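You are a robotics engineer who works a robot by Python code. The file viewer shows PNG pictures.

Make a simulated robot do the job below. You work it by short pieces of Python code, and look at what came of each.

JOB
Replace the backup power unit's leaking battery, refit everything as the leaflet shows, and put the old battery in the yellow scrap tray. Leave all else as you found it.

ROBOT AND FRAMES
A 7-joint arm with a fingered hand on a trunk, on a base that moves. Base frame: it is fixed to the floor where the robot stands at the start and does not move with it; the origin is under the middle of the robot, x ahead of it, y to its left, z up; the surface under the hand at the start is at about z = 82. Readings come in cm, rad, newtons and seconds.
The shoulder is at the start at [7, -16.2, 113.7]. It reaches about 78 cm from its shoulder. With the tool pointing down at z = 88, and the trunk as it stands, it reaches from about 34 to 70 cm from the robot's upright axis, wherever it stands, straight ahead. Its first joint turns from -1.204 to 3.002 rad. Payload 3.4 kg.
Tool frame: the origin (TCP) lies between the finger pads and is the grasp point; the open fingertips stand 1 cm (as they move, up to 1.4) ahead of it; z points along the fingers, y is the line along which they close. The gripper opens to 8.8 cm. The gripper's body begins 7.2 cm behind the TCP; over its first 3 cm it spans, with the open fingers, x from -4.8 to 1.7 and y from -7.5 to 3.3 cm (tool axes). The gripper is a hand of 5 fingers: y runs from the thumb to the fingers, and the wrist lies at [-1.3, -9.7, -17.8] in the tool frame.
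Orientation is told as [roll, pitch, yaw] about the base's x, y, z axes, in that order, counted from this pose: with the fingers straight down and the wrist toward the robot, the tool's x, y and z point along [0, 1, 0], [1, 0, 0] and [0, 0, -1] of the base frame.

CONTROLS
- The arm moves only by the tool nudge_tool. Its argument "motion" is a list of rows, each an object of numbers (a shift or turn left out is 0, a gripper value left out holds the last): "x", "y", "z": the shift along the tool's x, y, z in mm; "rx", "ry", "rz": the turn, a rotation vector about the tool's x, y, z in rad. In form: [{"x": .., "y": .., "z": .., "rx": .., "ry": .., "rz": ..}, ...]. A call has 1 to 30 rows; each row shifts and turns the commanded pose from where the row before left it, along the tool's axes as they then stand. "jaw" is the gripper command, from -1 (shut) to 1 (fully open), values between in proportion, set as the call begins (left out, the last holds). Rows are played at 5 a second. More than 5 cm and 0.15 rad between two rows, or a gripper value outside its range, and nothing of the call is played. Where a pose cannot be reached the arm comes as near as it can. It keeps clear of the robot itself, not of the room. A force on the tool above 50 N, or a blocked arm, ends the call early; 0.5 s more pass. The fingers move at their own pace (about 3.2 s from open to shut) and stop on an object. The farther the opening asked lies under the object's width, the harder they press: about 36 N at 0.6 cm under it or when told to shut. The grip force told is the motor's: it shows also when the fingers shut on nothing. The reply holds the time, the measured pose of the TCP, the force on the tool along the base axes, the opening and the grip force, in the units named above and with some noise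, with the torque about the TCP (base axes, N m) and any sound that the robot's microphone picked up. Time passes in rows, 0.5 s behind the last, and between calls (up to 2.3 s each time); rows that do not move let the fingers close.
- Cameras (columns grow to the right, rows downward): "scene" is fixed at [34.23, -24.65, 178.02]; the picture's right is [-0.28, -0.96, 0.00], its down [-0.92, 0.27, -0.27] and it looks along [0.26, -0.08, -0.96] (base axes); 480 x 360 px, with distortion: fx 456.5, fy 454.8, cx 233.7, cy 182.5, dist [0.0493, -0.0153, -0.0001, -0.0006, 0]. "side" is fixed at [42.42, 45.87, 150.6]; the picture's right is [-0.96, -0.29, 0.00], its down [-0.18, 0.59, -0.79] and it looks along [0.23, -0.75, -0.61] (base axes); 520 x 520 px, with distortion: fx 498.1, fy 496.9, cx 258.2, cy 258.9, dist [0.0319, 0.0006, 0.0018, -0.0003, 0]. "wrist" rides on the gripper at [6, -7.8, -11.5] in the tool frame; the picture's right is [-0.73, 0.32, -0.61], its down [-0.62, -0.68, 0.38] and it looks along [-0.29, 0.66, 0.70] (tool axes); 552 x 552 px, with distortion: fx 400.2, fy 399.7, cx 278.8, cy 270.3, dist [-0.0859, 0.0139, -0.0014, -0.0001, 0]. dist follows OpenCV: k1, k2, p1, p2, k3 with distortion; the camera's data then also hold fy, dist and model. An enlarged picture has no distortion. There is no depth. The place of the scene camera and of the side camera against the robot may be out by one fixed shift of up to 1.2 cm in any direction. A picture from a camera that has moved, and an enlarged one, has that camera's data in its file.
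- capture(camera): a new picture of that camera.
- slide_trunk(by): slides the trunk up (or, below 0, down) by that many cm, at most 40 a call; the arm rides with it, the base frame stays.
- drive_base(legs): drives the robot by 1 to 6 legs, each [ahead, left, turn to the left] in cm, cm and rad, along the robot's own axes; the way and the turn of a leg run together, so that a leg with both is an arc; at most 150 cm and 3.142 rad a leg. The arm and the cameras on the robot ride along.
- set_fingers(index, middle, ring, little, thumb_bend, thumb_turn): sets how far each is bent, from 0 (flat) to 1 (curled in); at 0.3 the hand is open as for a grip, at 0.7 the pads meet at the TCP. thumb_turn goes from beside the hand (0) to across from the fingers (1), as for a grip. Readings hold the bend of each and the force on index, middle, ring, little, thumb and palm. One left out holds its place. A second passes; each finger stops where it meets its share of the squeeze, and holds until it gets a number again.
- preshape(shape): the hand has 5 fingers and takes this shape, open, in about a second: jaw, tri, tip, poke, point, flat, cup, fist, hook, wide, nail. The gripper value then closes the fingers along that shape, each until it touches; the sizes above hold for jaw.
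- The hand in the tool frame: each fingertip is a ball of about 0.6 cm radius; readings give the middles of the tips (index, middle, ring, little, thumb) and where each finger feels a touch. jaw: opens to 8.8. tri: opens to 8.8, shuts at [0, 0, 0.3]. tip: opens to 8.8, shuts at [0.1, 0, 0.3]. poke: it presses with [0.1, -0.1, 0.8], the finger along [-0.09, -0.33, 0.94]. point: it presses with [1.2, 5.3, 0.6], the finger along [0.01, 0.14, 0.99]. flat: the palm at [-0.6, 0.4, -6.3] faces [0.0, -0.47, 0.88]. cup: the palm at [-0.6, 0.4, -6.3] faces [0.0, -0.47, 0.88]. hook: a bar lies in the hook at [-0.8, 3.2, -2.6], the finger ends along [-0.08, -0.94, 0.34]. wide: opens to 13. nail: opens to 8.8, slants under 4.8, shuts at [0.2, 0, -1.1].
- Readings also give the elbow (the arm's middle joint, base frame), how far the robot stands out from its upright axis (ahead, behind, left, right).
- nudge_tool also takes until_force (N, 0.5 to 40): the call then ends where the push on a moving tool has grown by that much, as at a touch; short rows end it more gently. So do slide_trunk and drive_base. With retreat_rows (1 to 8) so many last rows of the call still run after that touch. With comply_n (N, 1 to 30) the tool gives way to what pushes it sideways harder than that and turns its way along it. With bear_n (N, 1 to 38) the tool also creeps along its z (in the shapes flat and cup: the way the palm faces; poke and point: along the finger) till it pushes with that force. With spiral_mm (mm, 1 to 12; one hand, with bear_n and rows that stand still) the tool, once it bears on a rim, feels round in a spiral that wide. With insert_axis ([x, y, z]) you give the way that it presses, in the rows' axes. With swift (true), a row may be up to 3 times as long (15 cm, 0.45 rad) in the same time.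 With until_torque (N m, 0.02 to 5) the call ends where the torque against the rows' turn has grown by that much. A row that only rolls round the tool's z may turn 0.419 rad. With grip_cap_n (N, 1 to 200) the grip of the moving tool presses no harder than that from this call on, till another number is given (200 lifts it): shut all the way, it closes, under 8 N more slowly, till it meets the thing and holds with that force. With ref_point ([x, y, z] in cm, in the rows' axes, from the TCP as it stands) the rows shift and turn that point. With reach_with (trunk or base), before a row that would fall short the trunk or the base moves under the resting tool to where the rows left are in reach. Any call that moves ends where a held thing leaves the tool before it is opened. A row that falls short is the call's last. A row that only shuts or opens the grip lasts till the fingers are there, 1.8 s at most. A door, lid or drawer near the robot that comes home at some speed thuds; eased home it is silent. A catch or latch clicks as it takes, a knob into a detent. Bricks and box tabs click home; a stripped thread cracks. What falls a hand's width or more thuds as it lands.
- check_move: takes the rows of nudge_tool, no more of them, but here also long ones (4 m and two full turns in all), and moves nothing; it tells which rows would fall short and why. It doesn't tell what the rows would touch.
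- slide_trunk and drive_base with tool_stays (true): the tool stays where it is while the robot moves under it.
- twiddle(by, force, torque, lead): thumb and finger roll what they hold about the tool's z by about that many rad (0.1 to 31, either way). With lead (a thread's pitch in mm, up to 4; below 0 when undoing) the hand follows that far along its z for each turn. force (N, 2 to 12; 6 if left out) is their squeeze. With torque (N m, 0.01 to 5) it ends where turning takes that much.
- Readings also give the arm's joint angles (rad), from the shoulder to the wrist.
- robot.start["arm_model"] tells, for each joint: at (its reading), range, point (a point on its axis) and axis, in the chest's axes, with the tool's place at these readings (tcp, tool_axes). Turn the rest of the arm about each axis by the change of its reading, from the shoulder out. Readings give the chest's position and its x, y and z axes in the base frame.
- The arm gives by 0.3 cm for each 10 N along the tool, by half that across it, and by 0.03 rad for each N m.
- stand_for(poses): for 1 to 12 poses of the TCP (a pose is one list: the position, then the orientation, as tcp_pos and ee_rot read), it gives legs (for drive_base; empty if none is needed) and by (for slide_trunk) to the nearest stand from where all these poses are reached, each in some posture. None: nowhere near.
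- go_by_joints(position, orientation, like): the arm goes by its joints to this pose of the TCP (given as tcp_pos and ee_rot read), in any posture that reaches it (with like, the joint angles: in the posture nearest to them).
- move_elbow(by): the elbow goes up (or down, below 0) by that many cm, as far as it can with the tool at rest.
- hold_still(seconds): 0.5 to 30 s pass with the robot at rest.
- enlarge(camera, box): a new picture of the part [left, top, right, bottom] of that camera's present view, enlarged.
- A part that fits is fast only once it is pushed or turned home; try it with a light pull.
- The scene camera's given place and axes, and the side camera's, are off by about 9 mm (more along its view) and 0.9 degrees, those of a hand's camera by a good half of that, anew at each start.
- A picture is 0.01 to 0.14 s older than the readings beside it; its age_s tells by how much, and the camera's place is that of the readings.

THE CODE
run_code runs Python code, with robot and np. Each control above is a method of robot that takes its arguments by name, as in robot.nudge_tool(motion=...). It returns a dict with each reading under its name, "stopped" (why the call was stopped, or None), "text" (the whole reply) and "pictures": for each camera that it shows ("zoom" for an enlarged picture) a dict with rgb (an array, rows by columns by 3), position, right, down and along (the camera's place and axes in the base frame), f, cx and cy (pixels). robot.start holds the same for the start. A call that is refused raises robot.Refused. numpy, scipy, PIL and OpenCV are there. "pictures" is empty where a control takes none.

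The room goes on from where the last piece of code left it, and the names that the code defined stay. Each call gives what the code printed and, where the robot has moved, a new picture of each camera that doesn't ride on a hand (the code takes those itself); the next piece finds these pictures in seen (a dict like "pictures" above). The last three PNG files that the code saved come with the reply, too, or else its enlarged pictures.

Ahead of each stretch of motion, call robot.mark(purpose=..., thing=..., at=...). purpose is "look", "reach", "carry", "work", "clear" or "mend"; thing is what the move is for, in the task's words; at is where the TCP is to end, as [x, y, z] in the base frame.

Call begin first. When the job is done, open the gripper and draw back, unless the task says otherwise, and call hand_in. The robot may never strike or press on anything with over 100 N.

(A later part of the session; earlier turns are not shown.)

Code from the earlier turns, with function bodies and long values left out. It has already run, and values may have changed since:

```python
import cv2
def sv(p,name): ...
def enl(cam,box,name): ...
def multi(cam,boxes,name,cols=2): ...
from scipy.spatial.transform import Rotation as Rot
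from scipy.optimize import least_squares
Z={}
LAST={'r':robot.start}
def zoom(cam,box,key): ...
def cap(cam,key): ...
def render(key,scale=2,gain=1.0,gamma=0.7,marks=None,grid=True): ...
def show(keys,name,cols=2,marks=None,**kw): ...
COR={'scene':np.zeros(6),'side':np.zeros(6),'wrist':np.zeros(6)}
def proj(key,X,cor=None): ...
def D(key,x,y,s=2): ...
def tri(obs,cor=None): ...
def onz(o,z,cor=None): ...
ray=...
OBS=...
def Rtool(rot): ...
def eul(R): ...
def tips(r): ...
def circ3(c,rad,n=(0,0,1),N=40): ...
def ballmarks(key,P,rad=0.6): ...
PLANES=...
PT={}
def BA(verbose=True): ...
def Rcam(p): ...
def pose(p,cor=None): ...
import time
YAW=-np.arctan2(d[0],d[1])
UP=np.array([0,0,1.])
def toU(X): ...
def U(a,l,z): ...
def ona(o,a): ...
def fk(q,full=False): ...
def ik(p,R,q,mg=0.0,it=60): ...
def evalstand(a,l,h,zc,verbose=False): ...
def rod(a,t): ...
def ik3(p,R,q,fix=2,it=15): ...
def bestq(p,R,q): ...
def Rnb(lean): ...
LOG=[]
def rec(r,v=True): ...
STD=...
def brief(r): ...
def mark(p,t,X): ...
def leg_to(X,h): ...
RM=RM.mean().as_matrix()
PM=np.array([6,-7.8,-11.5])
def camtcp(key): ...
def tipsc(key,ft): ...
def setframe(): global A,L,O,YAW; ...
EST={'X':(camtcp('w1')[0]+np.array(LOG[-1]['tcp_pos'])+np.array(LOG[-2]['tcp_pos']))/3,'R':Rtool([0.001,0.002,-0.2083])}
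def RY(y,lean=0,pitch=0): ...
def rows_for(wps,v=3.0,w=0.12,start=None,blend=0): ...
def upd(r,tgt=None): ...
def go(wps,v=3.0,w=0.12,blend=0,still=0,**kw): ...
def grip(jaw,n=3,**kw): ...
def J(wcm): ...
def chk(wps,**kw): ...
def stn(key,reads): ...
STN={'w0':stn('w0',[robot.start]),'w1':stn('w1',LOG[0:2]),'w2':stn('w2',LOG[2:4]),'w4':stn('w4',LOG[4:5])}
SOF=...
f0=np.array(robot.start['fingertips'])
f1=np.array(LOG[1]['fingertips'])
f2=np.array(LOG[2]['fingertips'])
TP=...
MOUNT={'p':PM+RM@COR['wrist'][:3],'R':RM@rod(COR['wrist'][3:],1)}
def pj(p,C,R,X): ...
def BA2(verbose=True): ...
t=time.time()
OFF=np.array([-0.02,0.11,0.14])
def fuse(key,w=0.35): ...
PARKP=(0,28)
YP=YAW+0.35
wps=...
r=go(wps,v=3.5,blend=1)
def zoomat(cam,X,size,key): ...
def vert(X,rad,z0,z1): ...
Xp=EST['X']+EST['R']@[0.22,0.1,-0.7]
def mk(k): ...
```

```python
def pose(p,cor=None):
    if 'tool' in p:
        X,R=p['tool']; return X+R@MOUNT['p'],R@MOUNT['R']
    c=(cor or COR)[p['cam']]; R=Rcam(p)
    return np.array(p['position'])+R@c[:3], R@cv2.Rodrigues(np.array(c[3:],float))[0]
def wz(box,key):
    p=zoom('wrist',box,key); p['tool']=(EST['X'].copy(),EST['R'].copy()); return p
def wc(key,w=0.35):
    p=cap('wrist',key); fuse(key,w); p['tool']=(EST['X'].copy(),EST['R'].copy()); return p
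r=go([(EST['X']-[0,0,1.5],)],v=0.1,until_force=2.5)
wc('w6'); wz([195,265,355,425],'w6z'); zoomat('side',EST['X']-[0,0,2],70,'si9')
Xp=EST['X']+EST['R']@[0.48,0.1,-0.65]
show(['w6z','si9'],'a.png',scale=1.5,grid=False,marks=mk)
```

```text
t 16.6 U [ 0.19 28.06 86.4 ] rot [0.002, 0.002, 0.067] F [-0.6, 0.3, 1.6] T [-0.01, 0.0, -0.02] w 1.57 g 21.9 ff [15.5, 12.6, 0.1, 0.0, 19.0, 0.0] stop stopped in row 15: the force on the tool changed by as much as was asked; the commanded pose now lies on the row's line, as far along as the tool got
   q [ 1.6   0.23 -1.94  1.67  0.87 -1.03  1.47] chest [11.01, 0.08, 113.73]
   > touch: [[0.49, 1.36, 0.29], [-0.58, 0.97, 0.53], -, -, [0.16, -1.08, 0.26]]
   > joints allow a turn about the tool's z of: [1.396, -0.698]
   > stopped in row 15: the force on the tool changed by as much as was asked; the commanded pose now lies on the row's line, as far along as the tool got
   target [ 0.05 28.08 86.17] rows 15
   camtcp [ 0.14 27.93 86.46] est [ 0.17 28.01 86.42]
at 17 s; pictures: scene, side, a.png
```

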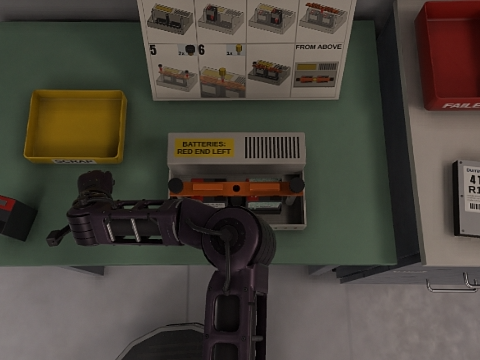

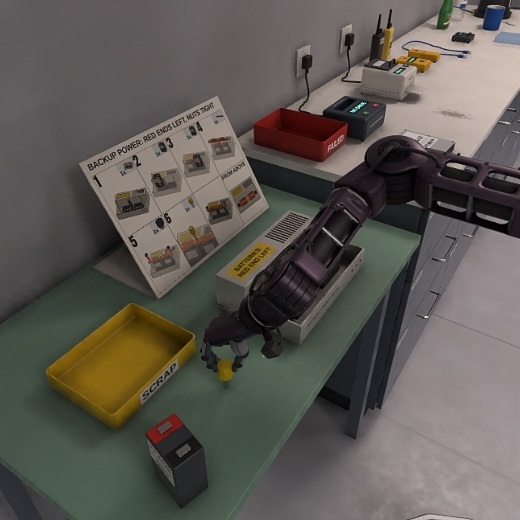

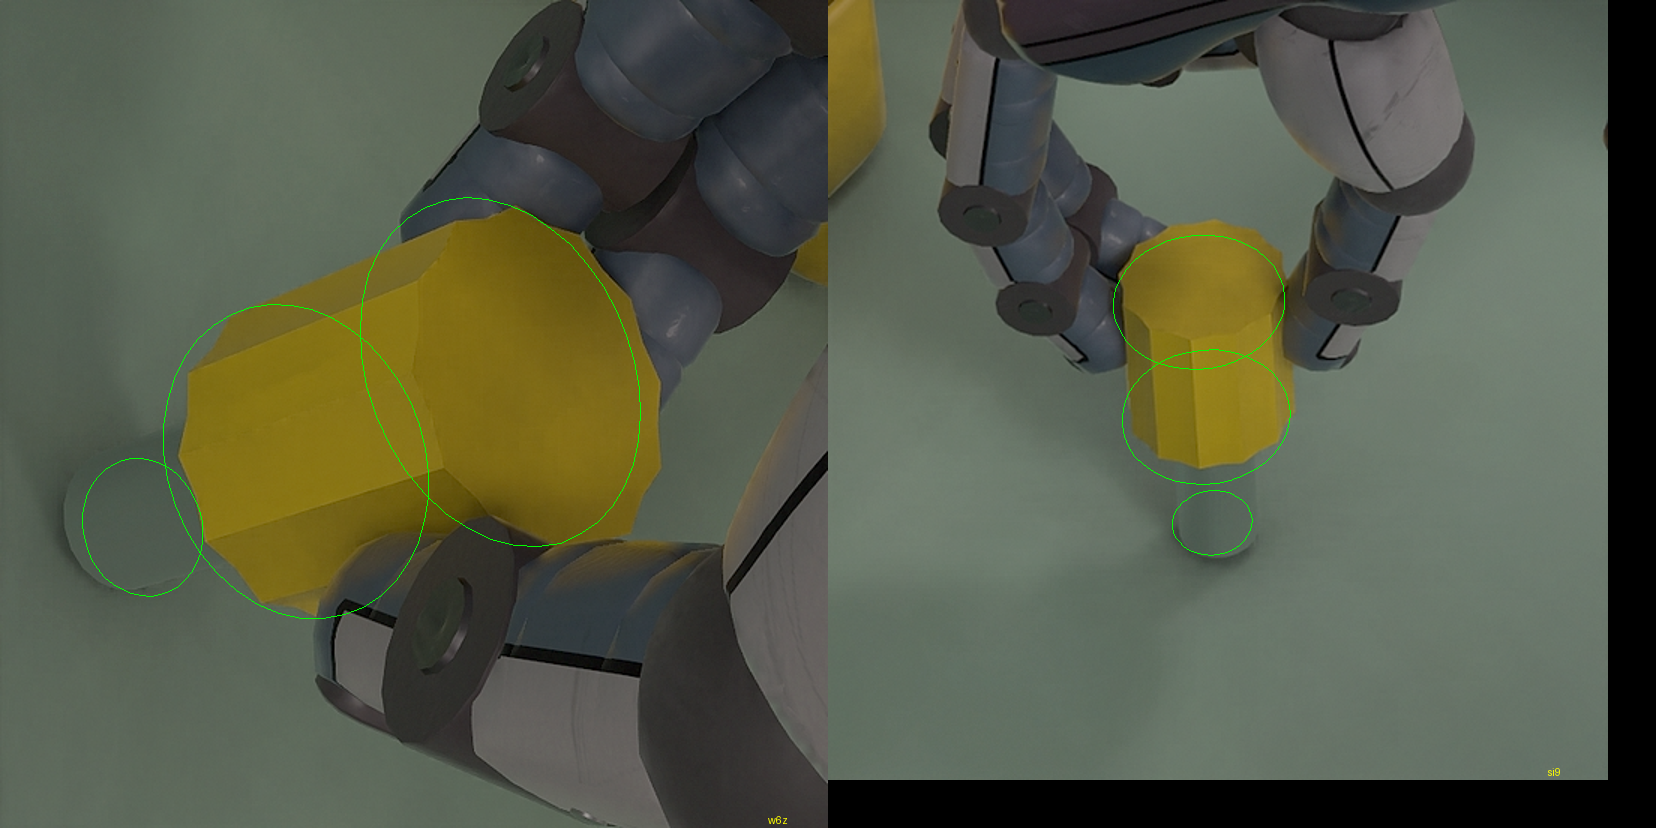

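```python
top,e1=tri([D('w6z',537,386,1.5),D('si9',1204-828,280,1.5)]); tip,e2=tri([D('w6z',123,522,1.5),D('si9',1216-828,527,1.5)])
print(toU(top),e1,toU(tip),e2,EST['R'].T@(top-EST['X']),EST['R'].T@(tip-EST['X']))
def linedir(lines):
    N=[]
    for k,a,b,s in lines:
        d1=ray(*D(k,*a,s))[1]; d2=ray(*D(k,*b,s))[1]; n=np.cross(d1,d2); N.append(n/np.linalg.norm(n))
    v=np.linalg.svd(np.array(N))[2][-1]; return v*np.sign(v[2])
ax=linedir([('w6z',(188,373),(418,282),1.5),('w6z',(206,541),(444,468),1.5),('si9',(1193-828,340),(1200-828,468),1.5),('si9',(1149-828,330),(1159-828,461),1.5),('si9',(1271-828,316),(1279-828,446),1.5)])
print(ax,EST['R'].T@ax,(top-tip)/np.linalg.norm(top-tip))
```

```text
[ 0.196 28.239 87.168] [0.043 0.043] [-0.123 28.677 82.184] [0.031 0.031] [ 0.206  0.095 -0.746] [ 0.718 -0.046  4.239]
[ 0.048 -0.105  0.993] [-0.106  0.039 -0.994] [ 0.037 -0.102  0.994]
at 17 s; pictures: none, as the robot has not moved
```

```python
ax=np.array([0.042,-0.103,0.994]); ax/=np.linalg.norm(ax); rv=np.cross(ax,UP)*0.9; Rc=rod(rv,1)
Xn=tip+Rc@(EST['X']-tip)-[0,0,0.04]
r=go([(Xn,Rc@EST['R'])],v=0.2,w=0.035)
mark('clear','yellow plug',EST['X'])
r=grip(J(4.4),n=3)
wc('w7'); wz([195,265,355,425],'w7z'); zoomat('side',EST['X']-[0,0,2],70,'si10')
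show(['w7z','si10'],'a.png',scale=1.5,grid=False)
```

```text
t 17.6 U [-0.06 28.28 86.37] rot [-0.094, -0.032, 0.07] F [-0.7, -0.7, 2.2] T [0.03, -0.04, 0.03] w 1.58 g 21.6 ff [15.0, 13.3, 0.1, 0.0, 19.4, 0.0] stop None
   q [ 1.61  0.18 -1.97  1.67  0.83 -1.12  1.5 ] chest [11.0, 0.09, 113.73]
   > touch: [[0.51, 1.43, 0.32], [-0.51, 0.96, 0.56], -, -, [0.22, -1.15, 0.2]]
   > joints allow a turn about the tool's z of: [1.222, -0.698]
   target [-0.09 28.35 86.43] rows 3
t 19.1 U [-0.06 28.35 86.22] rot [-0.095, -0.029, 0.068] F [-0.1, 0.5, -0.5] T [0.01, 0.02, -0.01] w 4.48 g 0.0 ff [0.0, 0.0, 0.0, 0.0, 0.0, 0.0] stop None
   q [ 1.61  0.18 -1.97  1.67  0.82 -1.12  1.5 ] chest [11.04, 0.09, 113.73]
   > mean force: [0.07, 0.02, 0.99]
   > joints allow a turn about the tool's z of: [1.222, -0.698]
   tips [[0.78, 2.78, 0.34], [-0.72, 2.81, 0.3], [-2.15, -0.56, -4.66], [-3.07, -0.79, -5.22], [0.06, -2.88, 0.32]]
   camtcp [-0.08 28.3  86.32] est [-0.07 28.32 86.34]
at 19 s; pictures: scene, side, a.png
```

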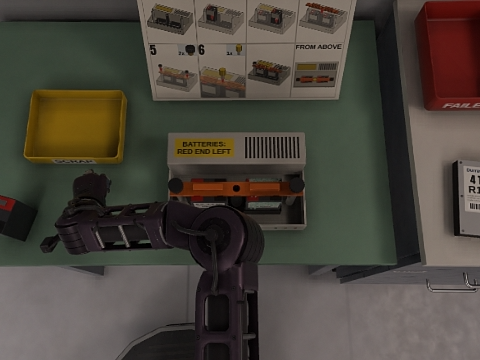

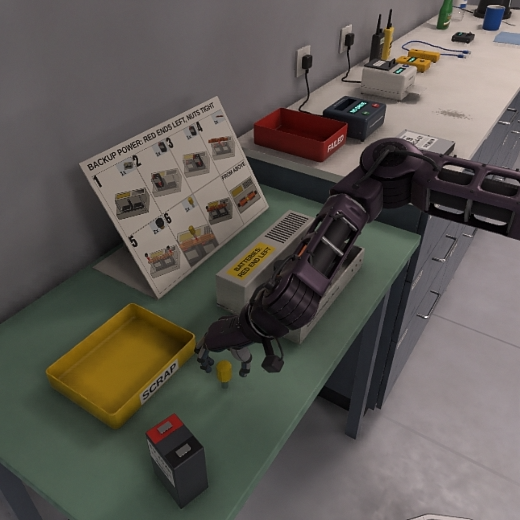

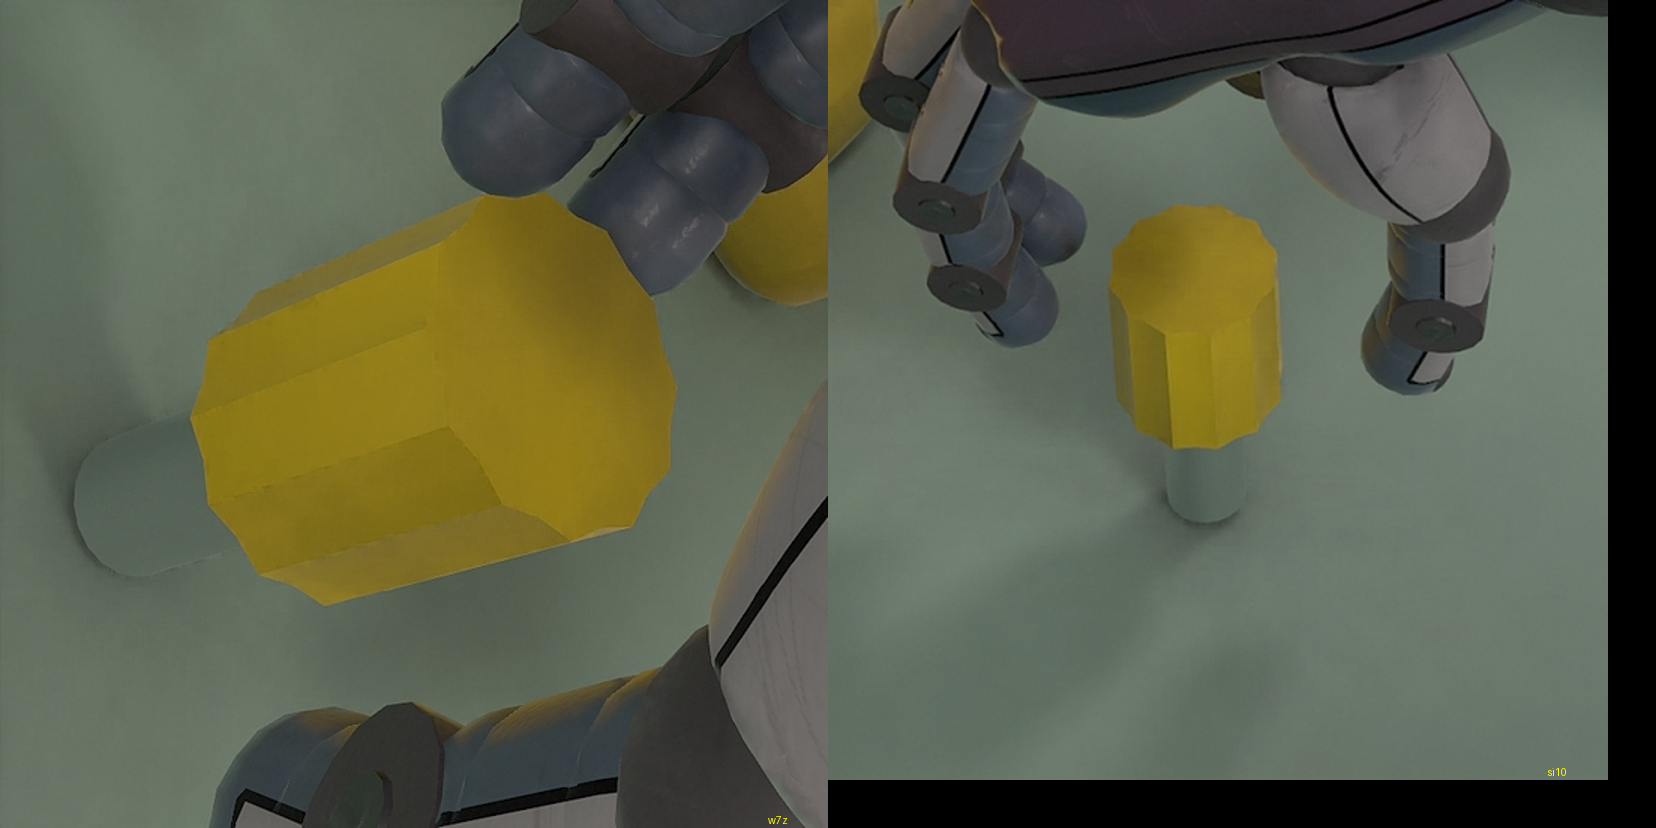

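```python
PLUGTOP,e=tri([D('w7z',554,366,1.5),D('si10',1194-828,268,1.5)]); print(toU(PLUGTOP),e)
mark('reach','left thumb nut',U(0,11.17,96.3))
u=toU(EST['X'])
r=go([(U(u[0],u[1],90),None,2.0),(U(0,24,97),RY(YAW+0.25)),(U(0,17,100.6),RY(YAW+0.1)),(U(0,11.17,99.6),RY(YAW))],v=3.2,blend=1)
r=rec(robot.preshape(shape='tip')); upd(r,(EST['X'],EST['R'])); print(r['fingertips'])
wc('w8'); zoomat('side',U(0,11.17,97),70,'si11')
def mk(k): return ballmarks(k,(EST['X']+np.array(LAST['r']['fingertips'])@EST['R'].T)[[0,4]])+[proj(k,circ3(PT['nutL'],1.45))]
show('w8','a.png',grid=False,marks=mk); show('si11','b.png',grid=False,marks=mk)
```

```text
[ 0.123 28.61  87.098] [0.048 0.048]
t 21.7 U [ 0.   11.29 99.41] rot [0.001, 0.0, -0.281] F [-0.3, -0.2, 1.3] T [-0.02, -0.02, 0.0] w 4.48 g 0.1 ff [0.0, 0.0, 0.0, 0.0, 0.1, 0.0] stop None
   q [ 2.02  0.67 -2.02  2.02  1.15 -1.19  1.54] chest [11.02, 0.04, 113.69]
   > joints allow a turn about the tool's z of: [1.396, -2.094]
   target [ 0.   11.17 99.6 ] rows 10
t 22.6 U [-0.08 11.14 99.46] rot [0.001, 0.0, -0.281] F [-0.9, -0.6, -0.6] T [0.02, 0.0, -0.04] w 7.59 g 0.2 ff [0.1, 0.1, 0.0, 0.0, 0.0, 0.0] stop None
   q [ 2.02  0.67 -2.02  2.02  1.15 -1.19  1.53] chest [11.03, 0.04, 113.79]
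[[0.1, 4.92, 0.22], [-0.67, -0.28, -3.73], [-2.15, -0.56, -4.66], [-3.07, -0.79, -5.22], [-0.04, -4.99, 0.12]]
   camtcp [ 0.05 11.13 99.54] est [ 0.   11.17 99.53]
at 23 s; pictures: scene, side, a.png, b.png
```

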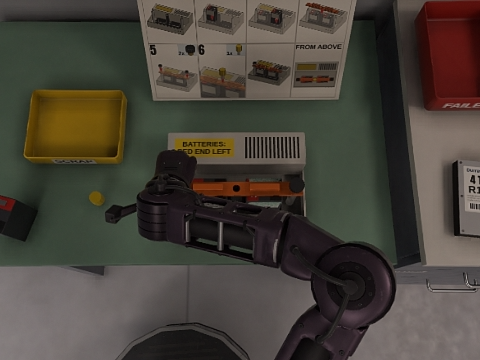

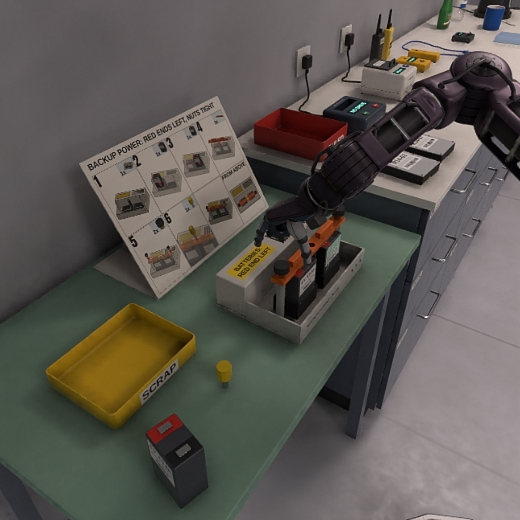

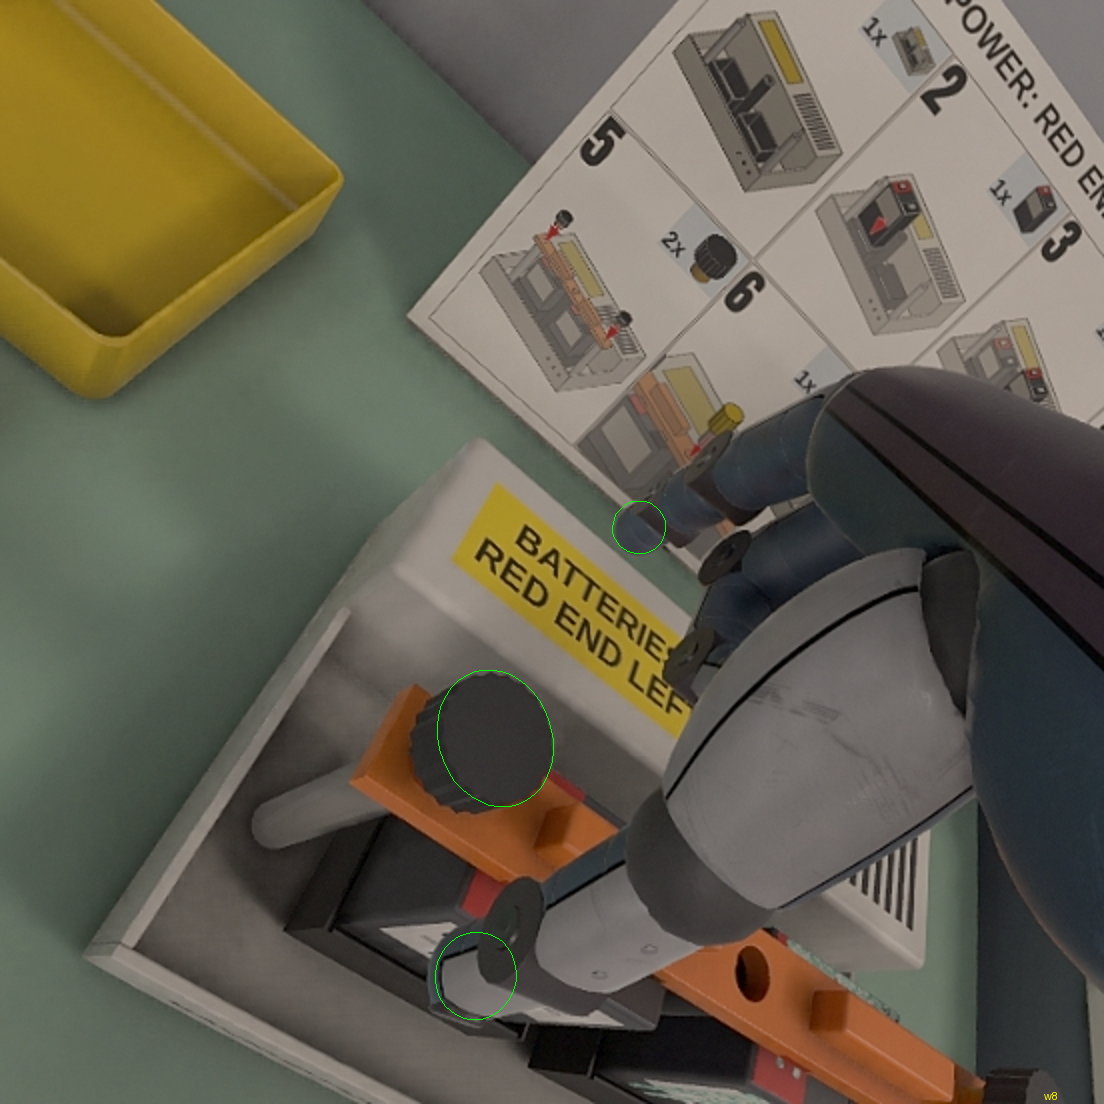

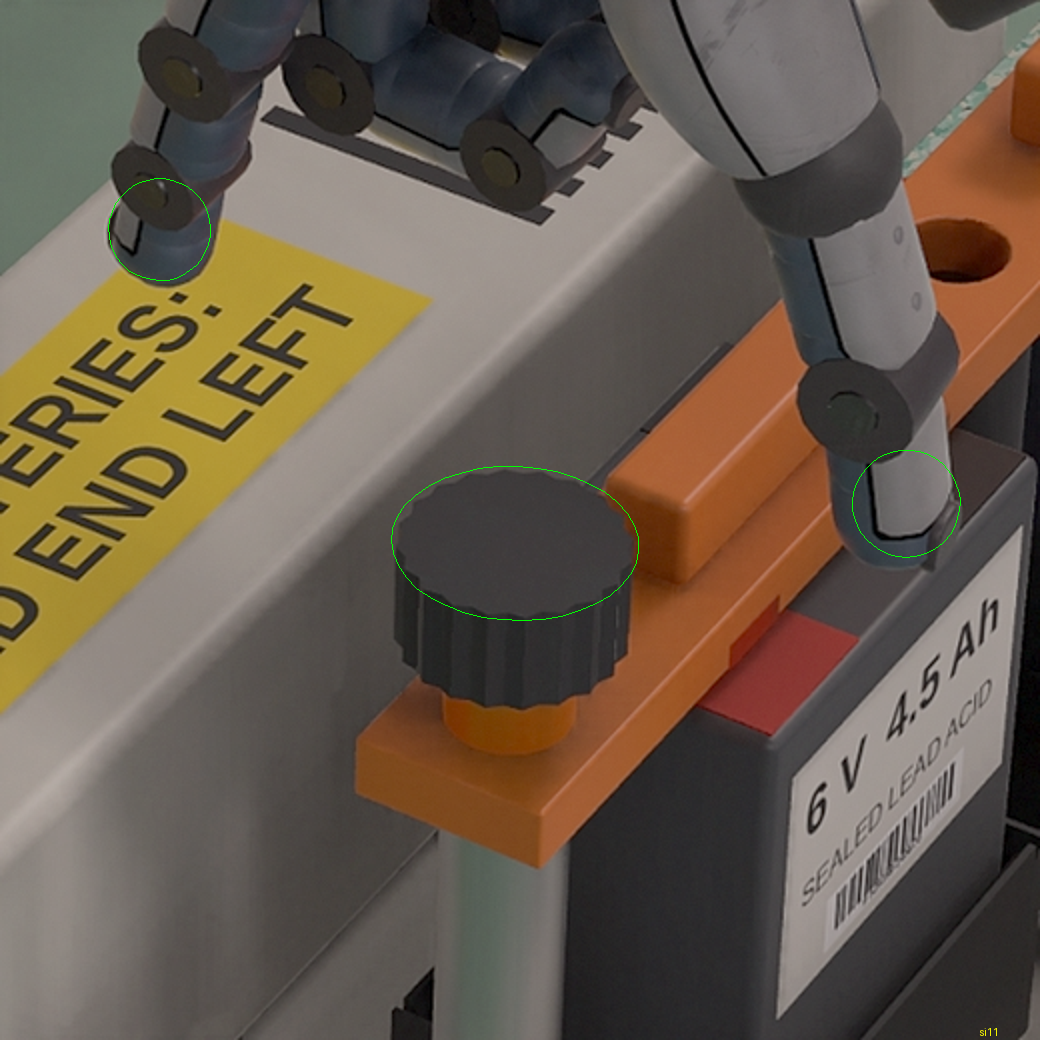

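```python
r=go([(U(0,11.15,96.28),RY(YAW))],v=1.1,jaw=J(4.0)); print(r['fingertips'])
wc('w9'); wz([215,255,375,415],'w9z'); zoomat('side',U(0,11.17,97),70,'si12')
show(['w9z','si12'],'a.png',scale=1.5,grid=False,marks=mk)
```

```text
t 25.7 U [-0.08 11.12 96.27] rot [-0.001, 0.0, -0.281] F [0.6, -0.5, -0.3] T [0.02, 0.03, -0.02] w 3.99 g 0.1 ff [0.0, 0.0, 0.0, 0.1, 0.1, 0.0] stop None
   q [ 1.95  0.67 -2.04  2.03  1.06 -1.17  1.59] chest [11.04, 0.04, 113.79]
   > joints allow a turn about the tool's z of: [1.396, -2.094]
   target [ 0.   11.15 96.28] rows 3
[[-0.04, 2.47, 0.47], [-0.78, -0.33, -3.93], [-2.15, -0.56, -4.66], [-3.07, -0.79, -5.22], [0.03, -2.75, 0.3]]
   camtcp [-0.04 11.18 96.4 ] est [-0.03 11.15 96.32]
at 26 s; pictures: scene, side, a.png
```

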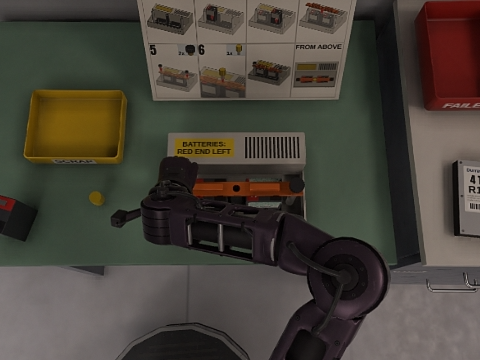

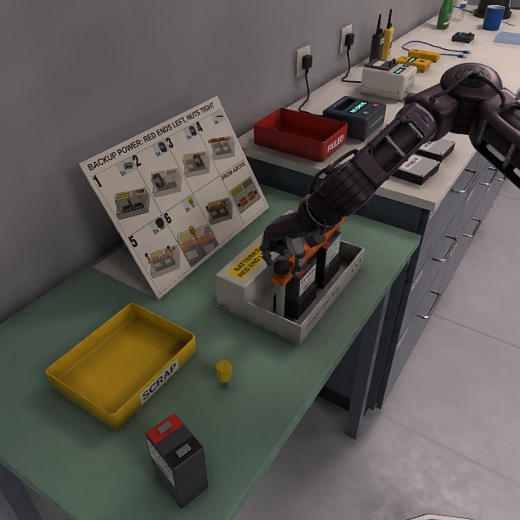

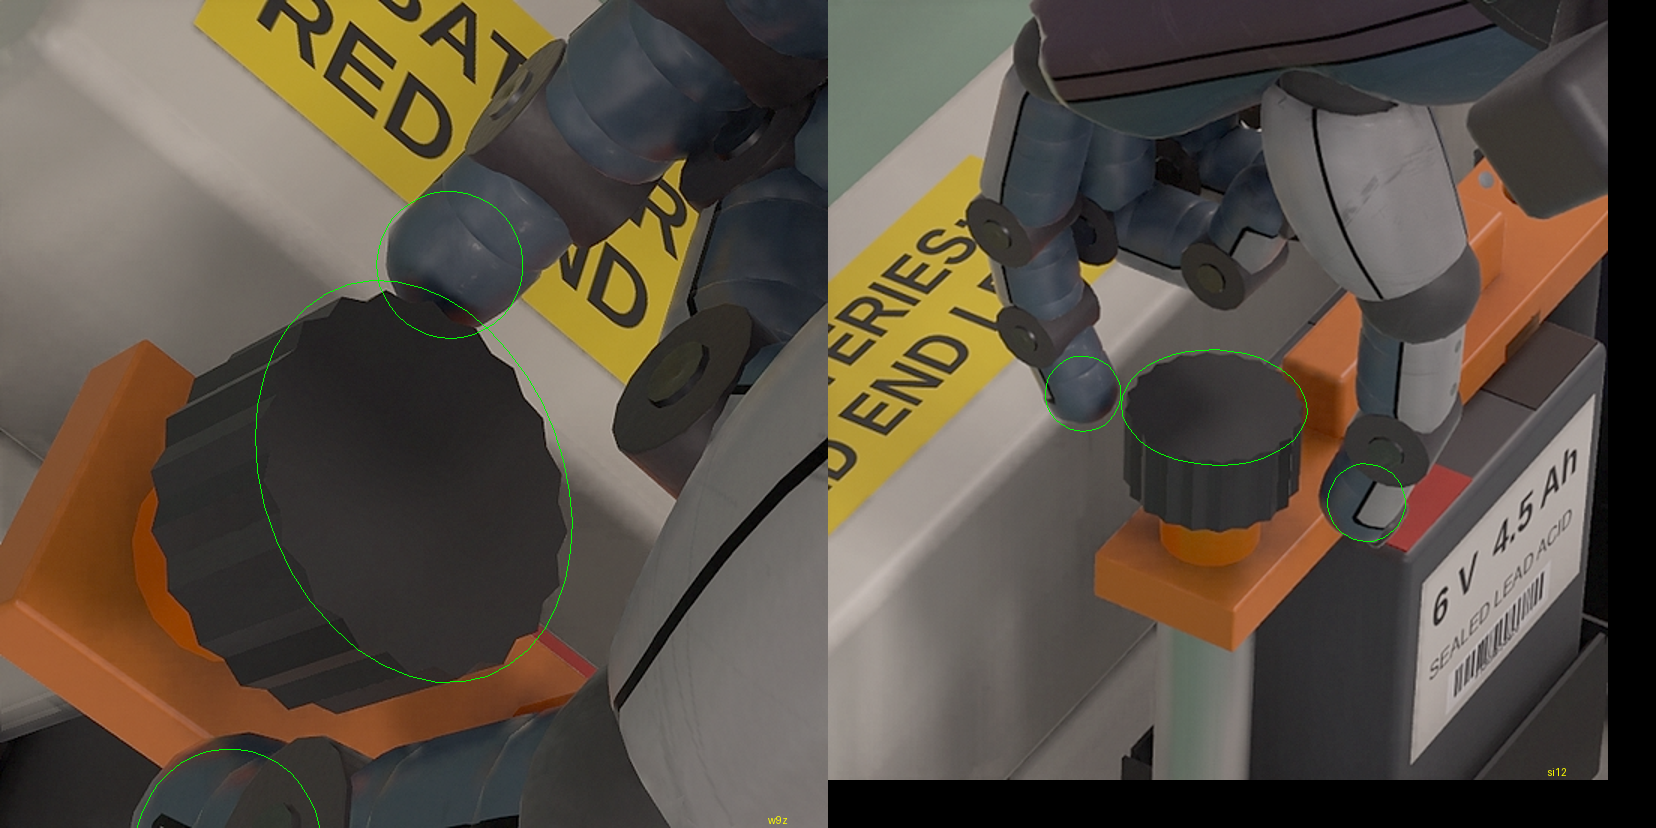

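```python
NUTL_TCP=EST['X'].copy()
zoomat('side',U(0,11.17,95.5),36,'nL0')
mark('work','left thumb nut',EST['X']+[0,0,0.6])
r=rec(robot.twiddle(by=-6.28,force=10,lead=-1.5)); upd(r); print(r['fingertips'])
wc('w10',0.5); wz([215,255,375,415],'w10z'); zoomat('side',U(0,11.17,95.5),36,'nL1')
show(['w9z','w10z','nL0','nL1'],'a.png',scale=1.5,grid=False)
```

```text
t 61.7 U [ 0.02 11.13 96.63] rot [0.01, -0.013, 0.765] F [0.5, 0.2, 0.7] T [0.0, 0.01, 0.02] w 3.1 g 0.1 ff [0.0, 0.0, 0.1, 0.0, 0.0, 0.1] stop None
   q [ 1.82  0.85 -1.89  1.79  1.76 -0.75 -0.09] chest [11.03, 0.02, 113.79]
   > mean force: [-0.33, -0.15, -0.48]
   > fingers rolled: -6.283
   > strokes: 5
[[0.05, 2.31, 0.3], [-0.7, -0.3, -4.12], [-2.05, -0.56, -4.93], [-3.05, -0.61, -5.53], [0.04, -2.3, 0.26]]
   camtcp [ 0.09 11.11 96.69] est [ 0.05 11.12 96.66]
at 62 s; pictures: scene, side, a.png
```

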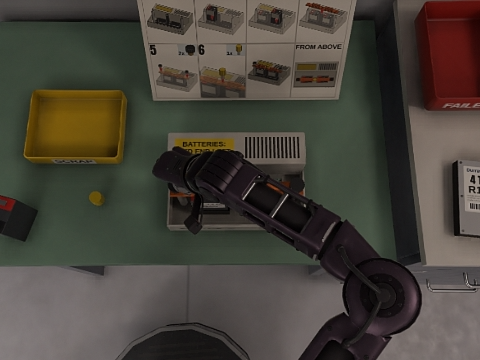

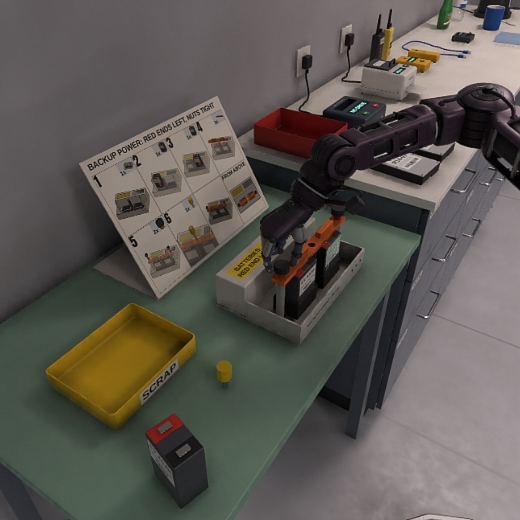

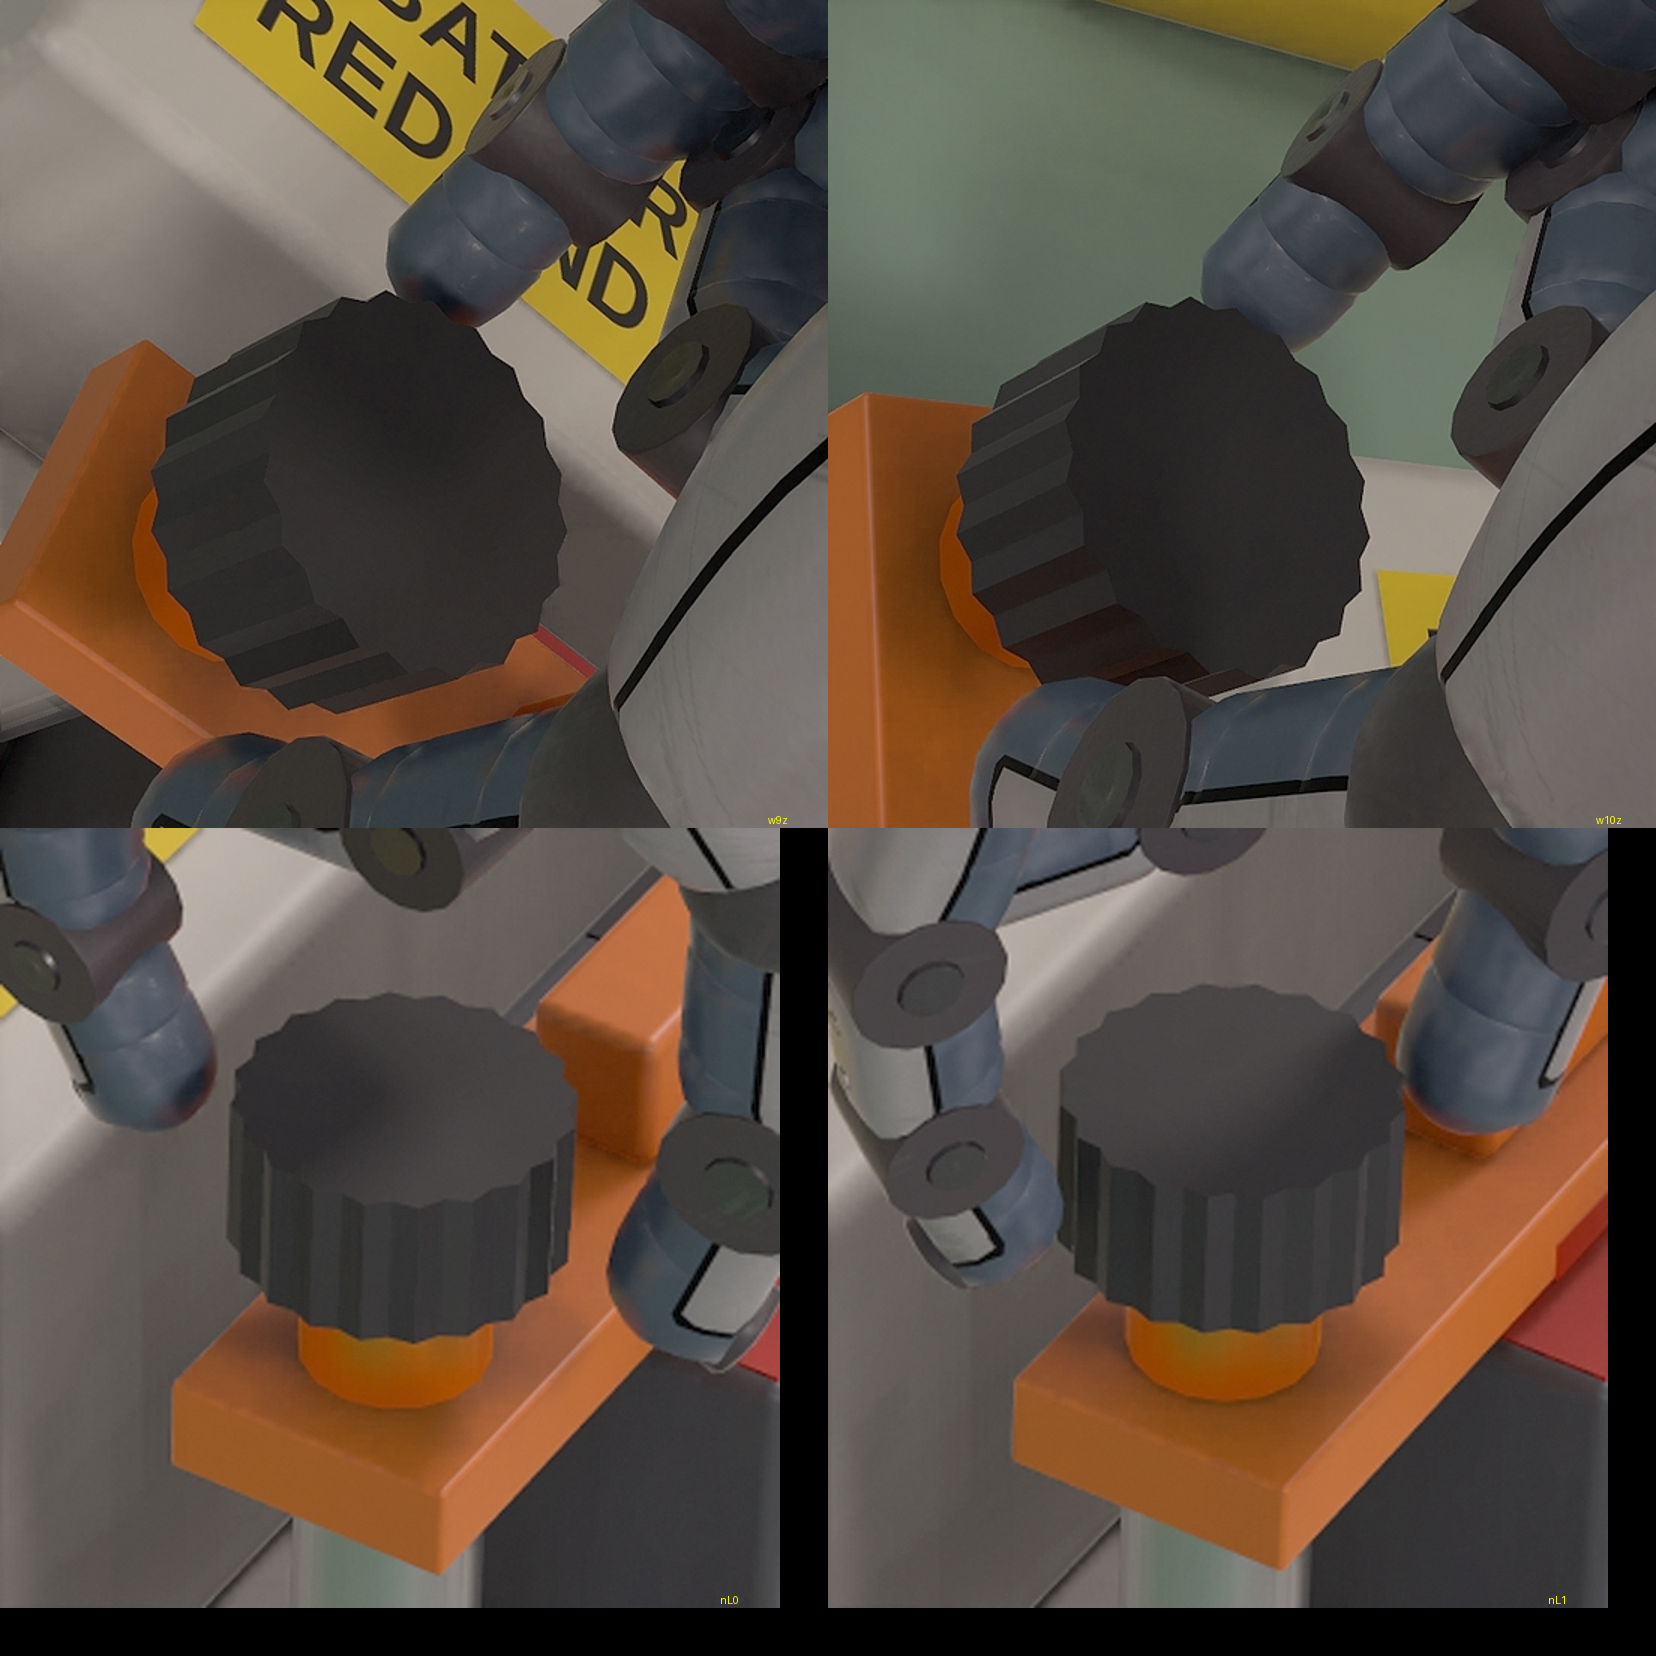

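```python
r=go([(NUTL_TCP+[0,0,0.02],RY(YAW))],w=0.148)
r=rec(robot.twiddle(by=-18.85,force=8,lead=-1.0)); upd(r); print(r['fingertips'])
wc('w11',0.5); wz([215,255,375,415],'w11z'); zoomat('side',U(0,11.17,95.5),36,'nL2')
show(['w11z','nL2'],'a.png',scale=1.5,grid=False)
```

```text
t 63.8 U [-0.11 11.14 96.33] rot [0.008, -0.004, -0.281] F [-0.2, 0.3, 1.0] T [-0.03, -0.03, -0.03] w 3.1 g 0.1 ff [0.0, 0.0, 0.0, 0.0, 0.0, 0.1] stop None
   q [ 1.89  0.69 -1.96  2.03  1.03 -1.22  1.56] chest [11.04, 0.06, 113.79]
   > joints allow a turn about the tool's z of: [1.571, -2.269]
   target [-0.03 11.15 96.34] rows 8
t 121.1 U [-0.16 11.33 97.08] rot [-0.004, -0.028, 1.643] F [-0.7, 0.2, -0.3] T [0.03, 0.01, -0.01] w 2.11 g 7.8 ff [7.9, 0.1, 0.0, 0.0, 7.9, 0.1] stop it has come off its thread and is still held
   q [ 1.71  0.65 -1.78  1.32  2.36 -1.26 -1.34] chest [11.06, 0.02, 113.77]
   > touch: [[0.0, 1.24, 0.29], -, -, -, [0.18, -1.46, 0.25]]
   > fingers rolled: -14.486
   > strokes: 6
   > stopped: it has come off its thread and is still held
[[0.01, 1.56, 0.35], [-0.71, -0.23, -4.95], [-2.12, -0.46, -5.48], [-3.17, -0.46, -5.91], [0.08, -1.92, 0.11]]
   camtcp [ 0.07 11.16 97.18] est [-0.04 11.24 97.13]
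at 121 s; pictures: scene, side, a.png
```

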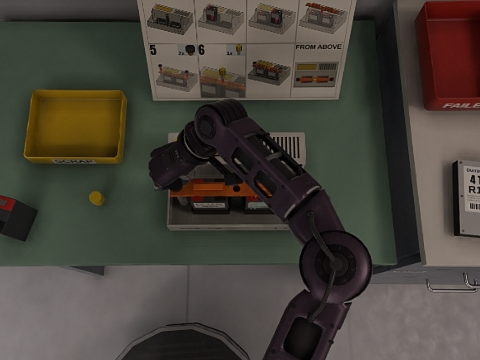

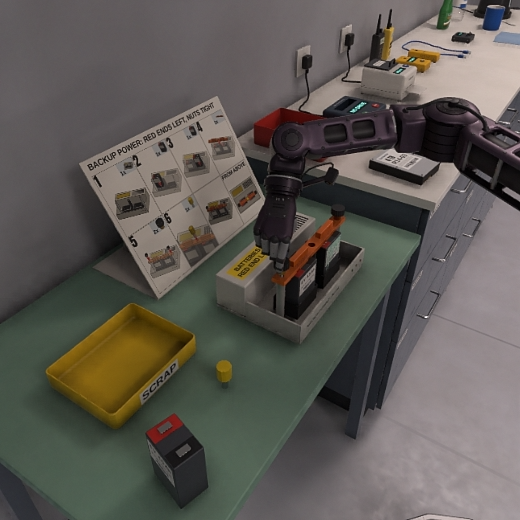

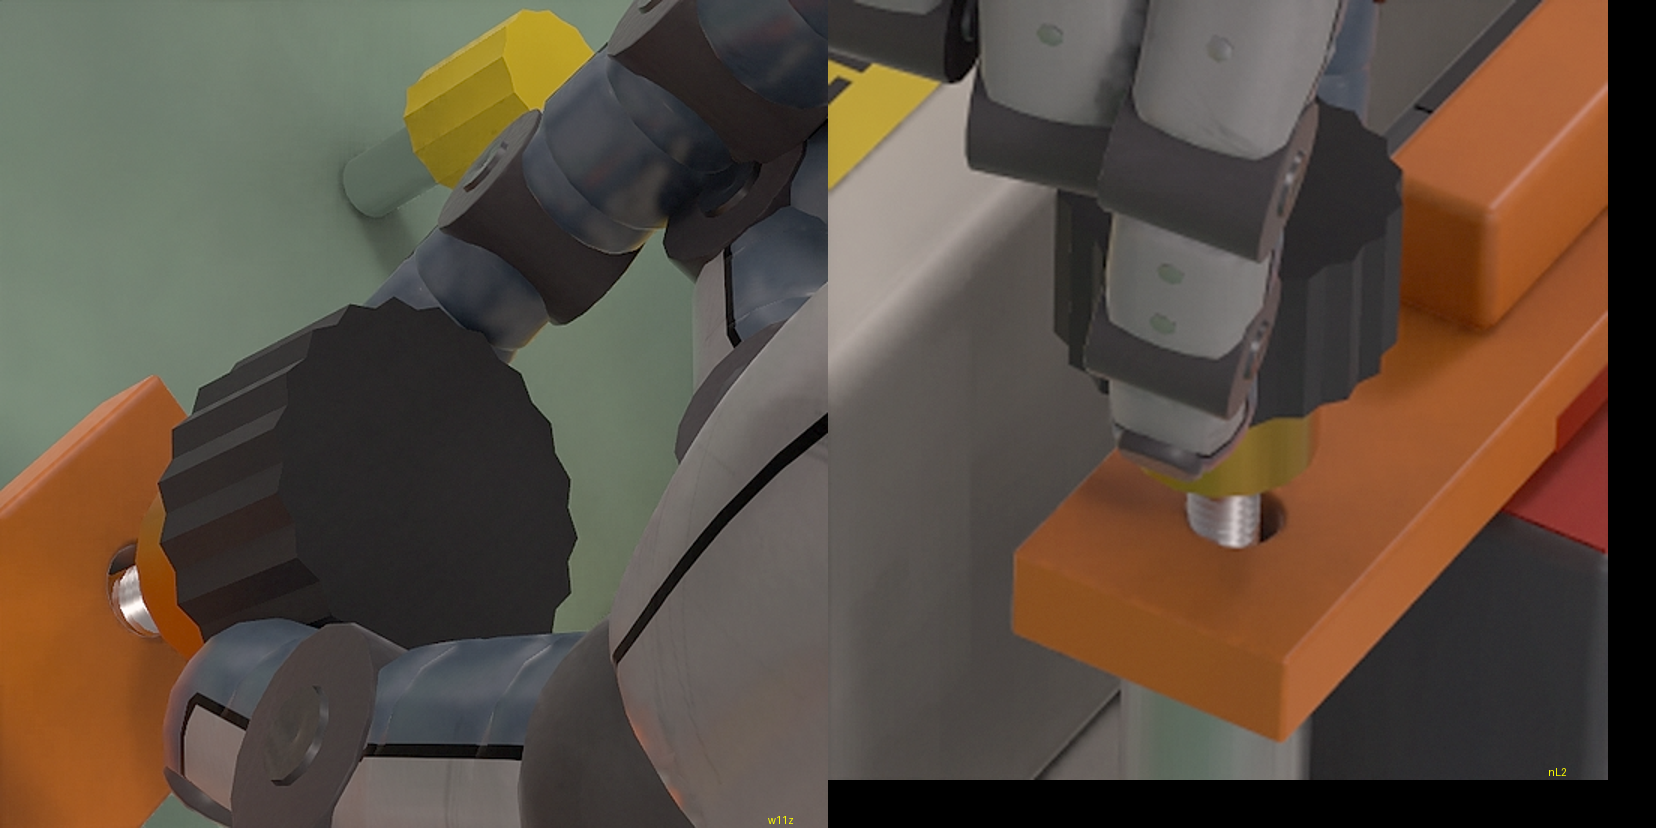

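```python
PARKL=(0,20.5)
mark('carry','left thumb nut',U(*PARKL,84.3))
r=go([(EST['X']+[0,0,1.8],)],v=0.6,until_force=4)
wc('w12'); wz([195,265,355,425],'w12z'); zoomat('side',U(0,11.17,95.5),36,'nL3')
if not r['stopped'] and r['width']>1.8:
    wps=[(U(0,14,99.5),RY(1.35)),(U(0,19,98),RY(0.9)),(U(*PARKL,92),RY(0.35)),(U(*PARKL,85.1),RY(YP),1.8)]
    chk(wps,blend=1,w=0.14)
    r=go(wps,blend=1,w=0.14)
    wc('w13'); wz([195,265,355,425],'w13z'); zoomat('side',EST['X']-[0,0,1],50,'nL4')
    show(['w12z','nL3','w13z','nL4'],'a.png',scale=1.5,grid=False)
```

```text
t 122.2 U [-0.17 11.23 99.01] rot [-0.004, -0.028, 1.643] F [-0.1, 0.9, -0.7] T [0.01, 0.01, -0.01] w 1.76 g 22.1 ff [21.9, 0.0, 0.0, 0.0, 22.0, 0.0] stop None
   q [ 1.74  0.66 -1.76  1.32  2.37 -1.3  -1.31] chest [11.05, 0.03, 113.77]
   > touch: [[-0.06, 1.33, 0.3], -, -, -, [0.03, -1.52, 0.35]]
   > joints allow a turn about the tool's z of: [1.047, -0.175]
   target [-0.04 11.24 98.93] rows 3
   camtcp [-0.   11.27 99.01] est [-0.05 11.25 98.97]
at 122 s; pictures: scene, side, 120_zoom.png, 121_zoom.png
```

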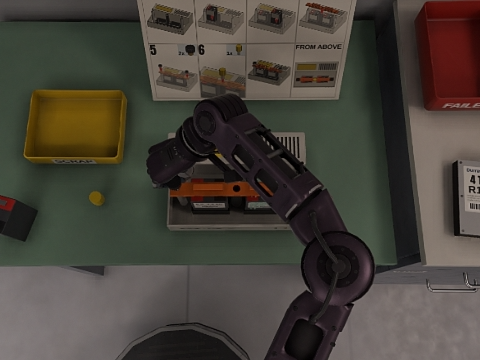

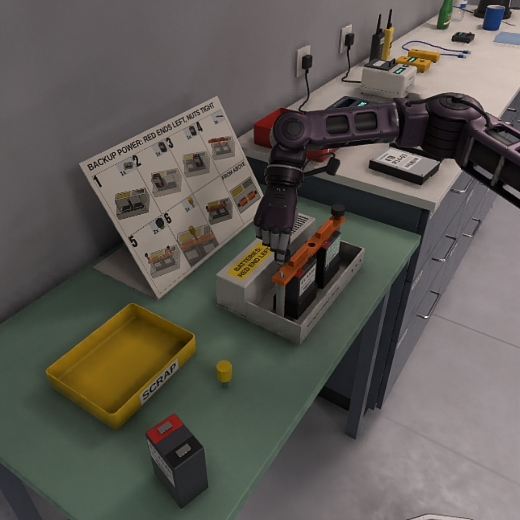

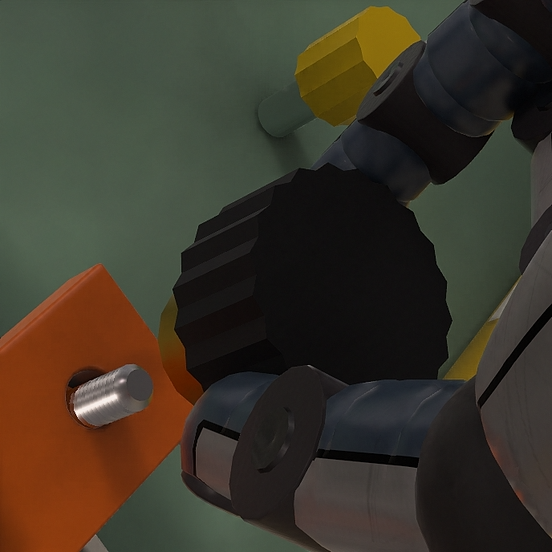

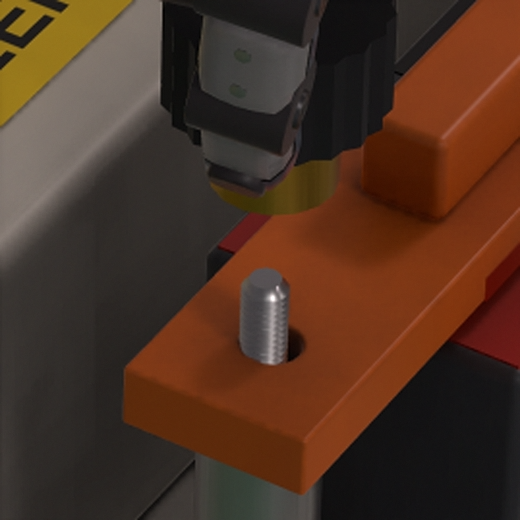

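```python
STUDL,e=tri([('w12z',140,386),('nL3',264,278)]); print('stud',toU(STUDL),e)
wps=[(U(0,14,99.5),RY(1.35)),(U(0,19,98),RY(0.9)),(U(*PARKL,92),RY(0.35)),(U(*PARKL,85.0),RY(YP),1.8)]
chk(wps,blend=1,w=0.14)
r=go(wps,blend=1,w=0.14,grip_cap_n=12)
wc('w13'); wz([195,265,355,425],'w13z'); zoomat('side',EST['X']-[0,0,1],50,'nL4')
def nutm(Xt,ax=UP): return [circ3(Xt,1.42,ax),circ3(Xt-1.4*ax,1.42,ax),circ3(Xt-2.58*ax,0.8,ax)]
Xn=EST['X']+EST['R']@[0,-0.1,-0.42]
show(['w13z','nL4'],'a.png',scale=1.5,grid=False,marks=lambda k:[proj(k,c) for c in nutm(Xn)])
```

```text
stud [ 0.044 11.144 95.128] [0.022 0.022]
every row is in reach
fingertips at the last pose, as now bent (base frame): [[63.3, -11.2, 84.6], [61.7, -12.0, 89.8], [61.6, -13.4, 90.4], [61.5, -14.4, 90.8], [60.0, -11.3, 84.7]]
t 125.7 U [-0.16 20.44 85.25] rot [0.003, -0.002, 0.069] F [0.0, 0.7, -0.1] T [0.01, -0.01, 0.01] w 1.91 g 12.6 ff [12.1, 0.0, 0.0, 0.0, 12.3, 0.0] stop None
   q [ 1.73  0.39 -2.18  1.83  0.79 -0.86  1.61] chest [10.81, 0.16, 113.85]
   > touch: [[0.08, 1.3, 0.39], -, -, -, [0.25, -1.47, 0.32]]
   > joints allow a turn about the tool's z of: [1.745, -0.524]
   target [ 0.  20.5 85. ] rows 15
   camtcp [-0.04 20.52 85.33] est [-0.05 20.5  85.17]
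at 126 s; pictures: scene, side, a.png
```

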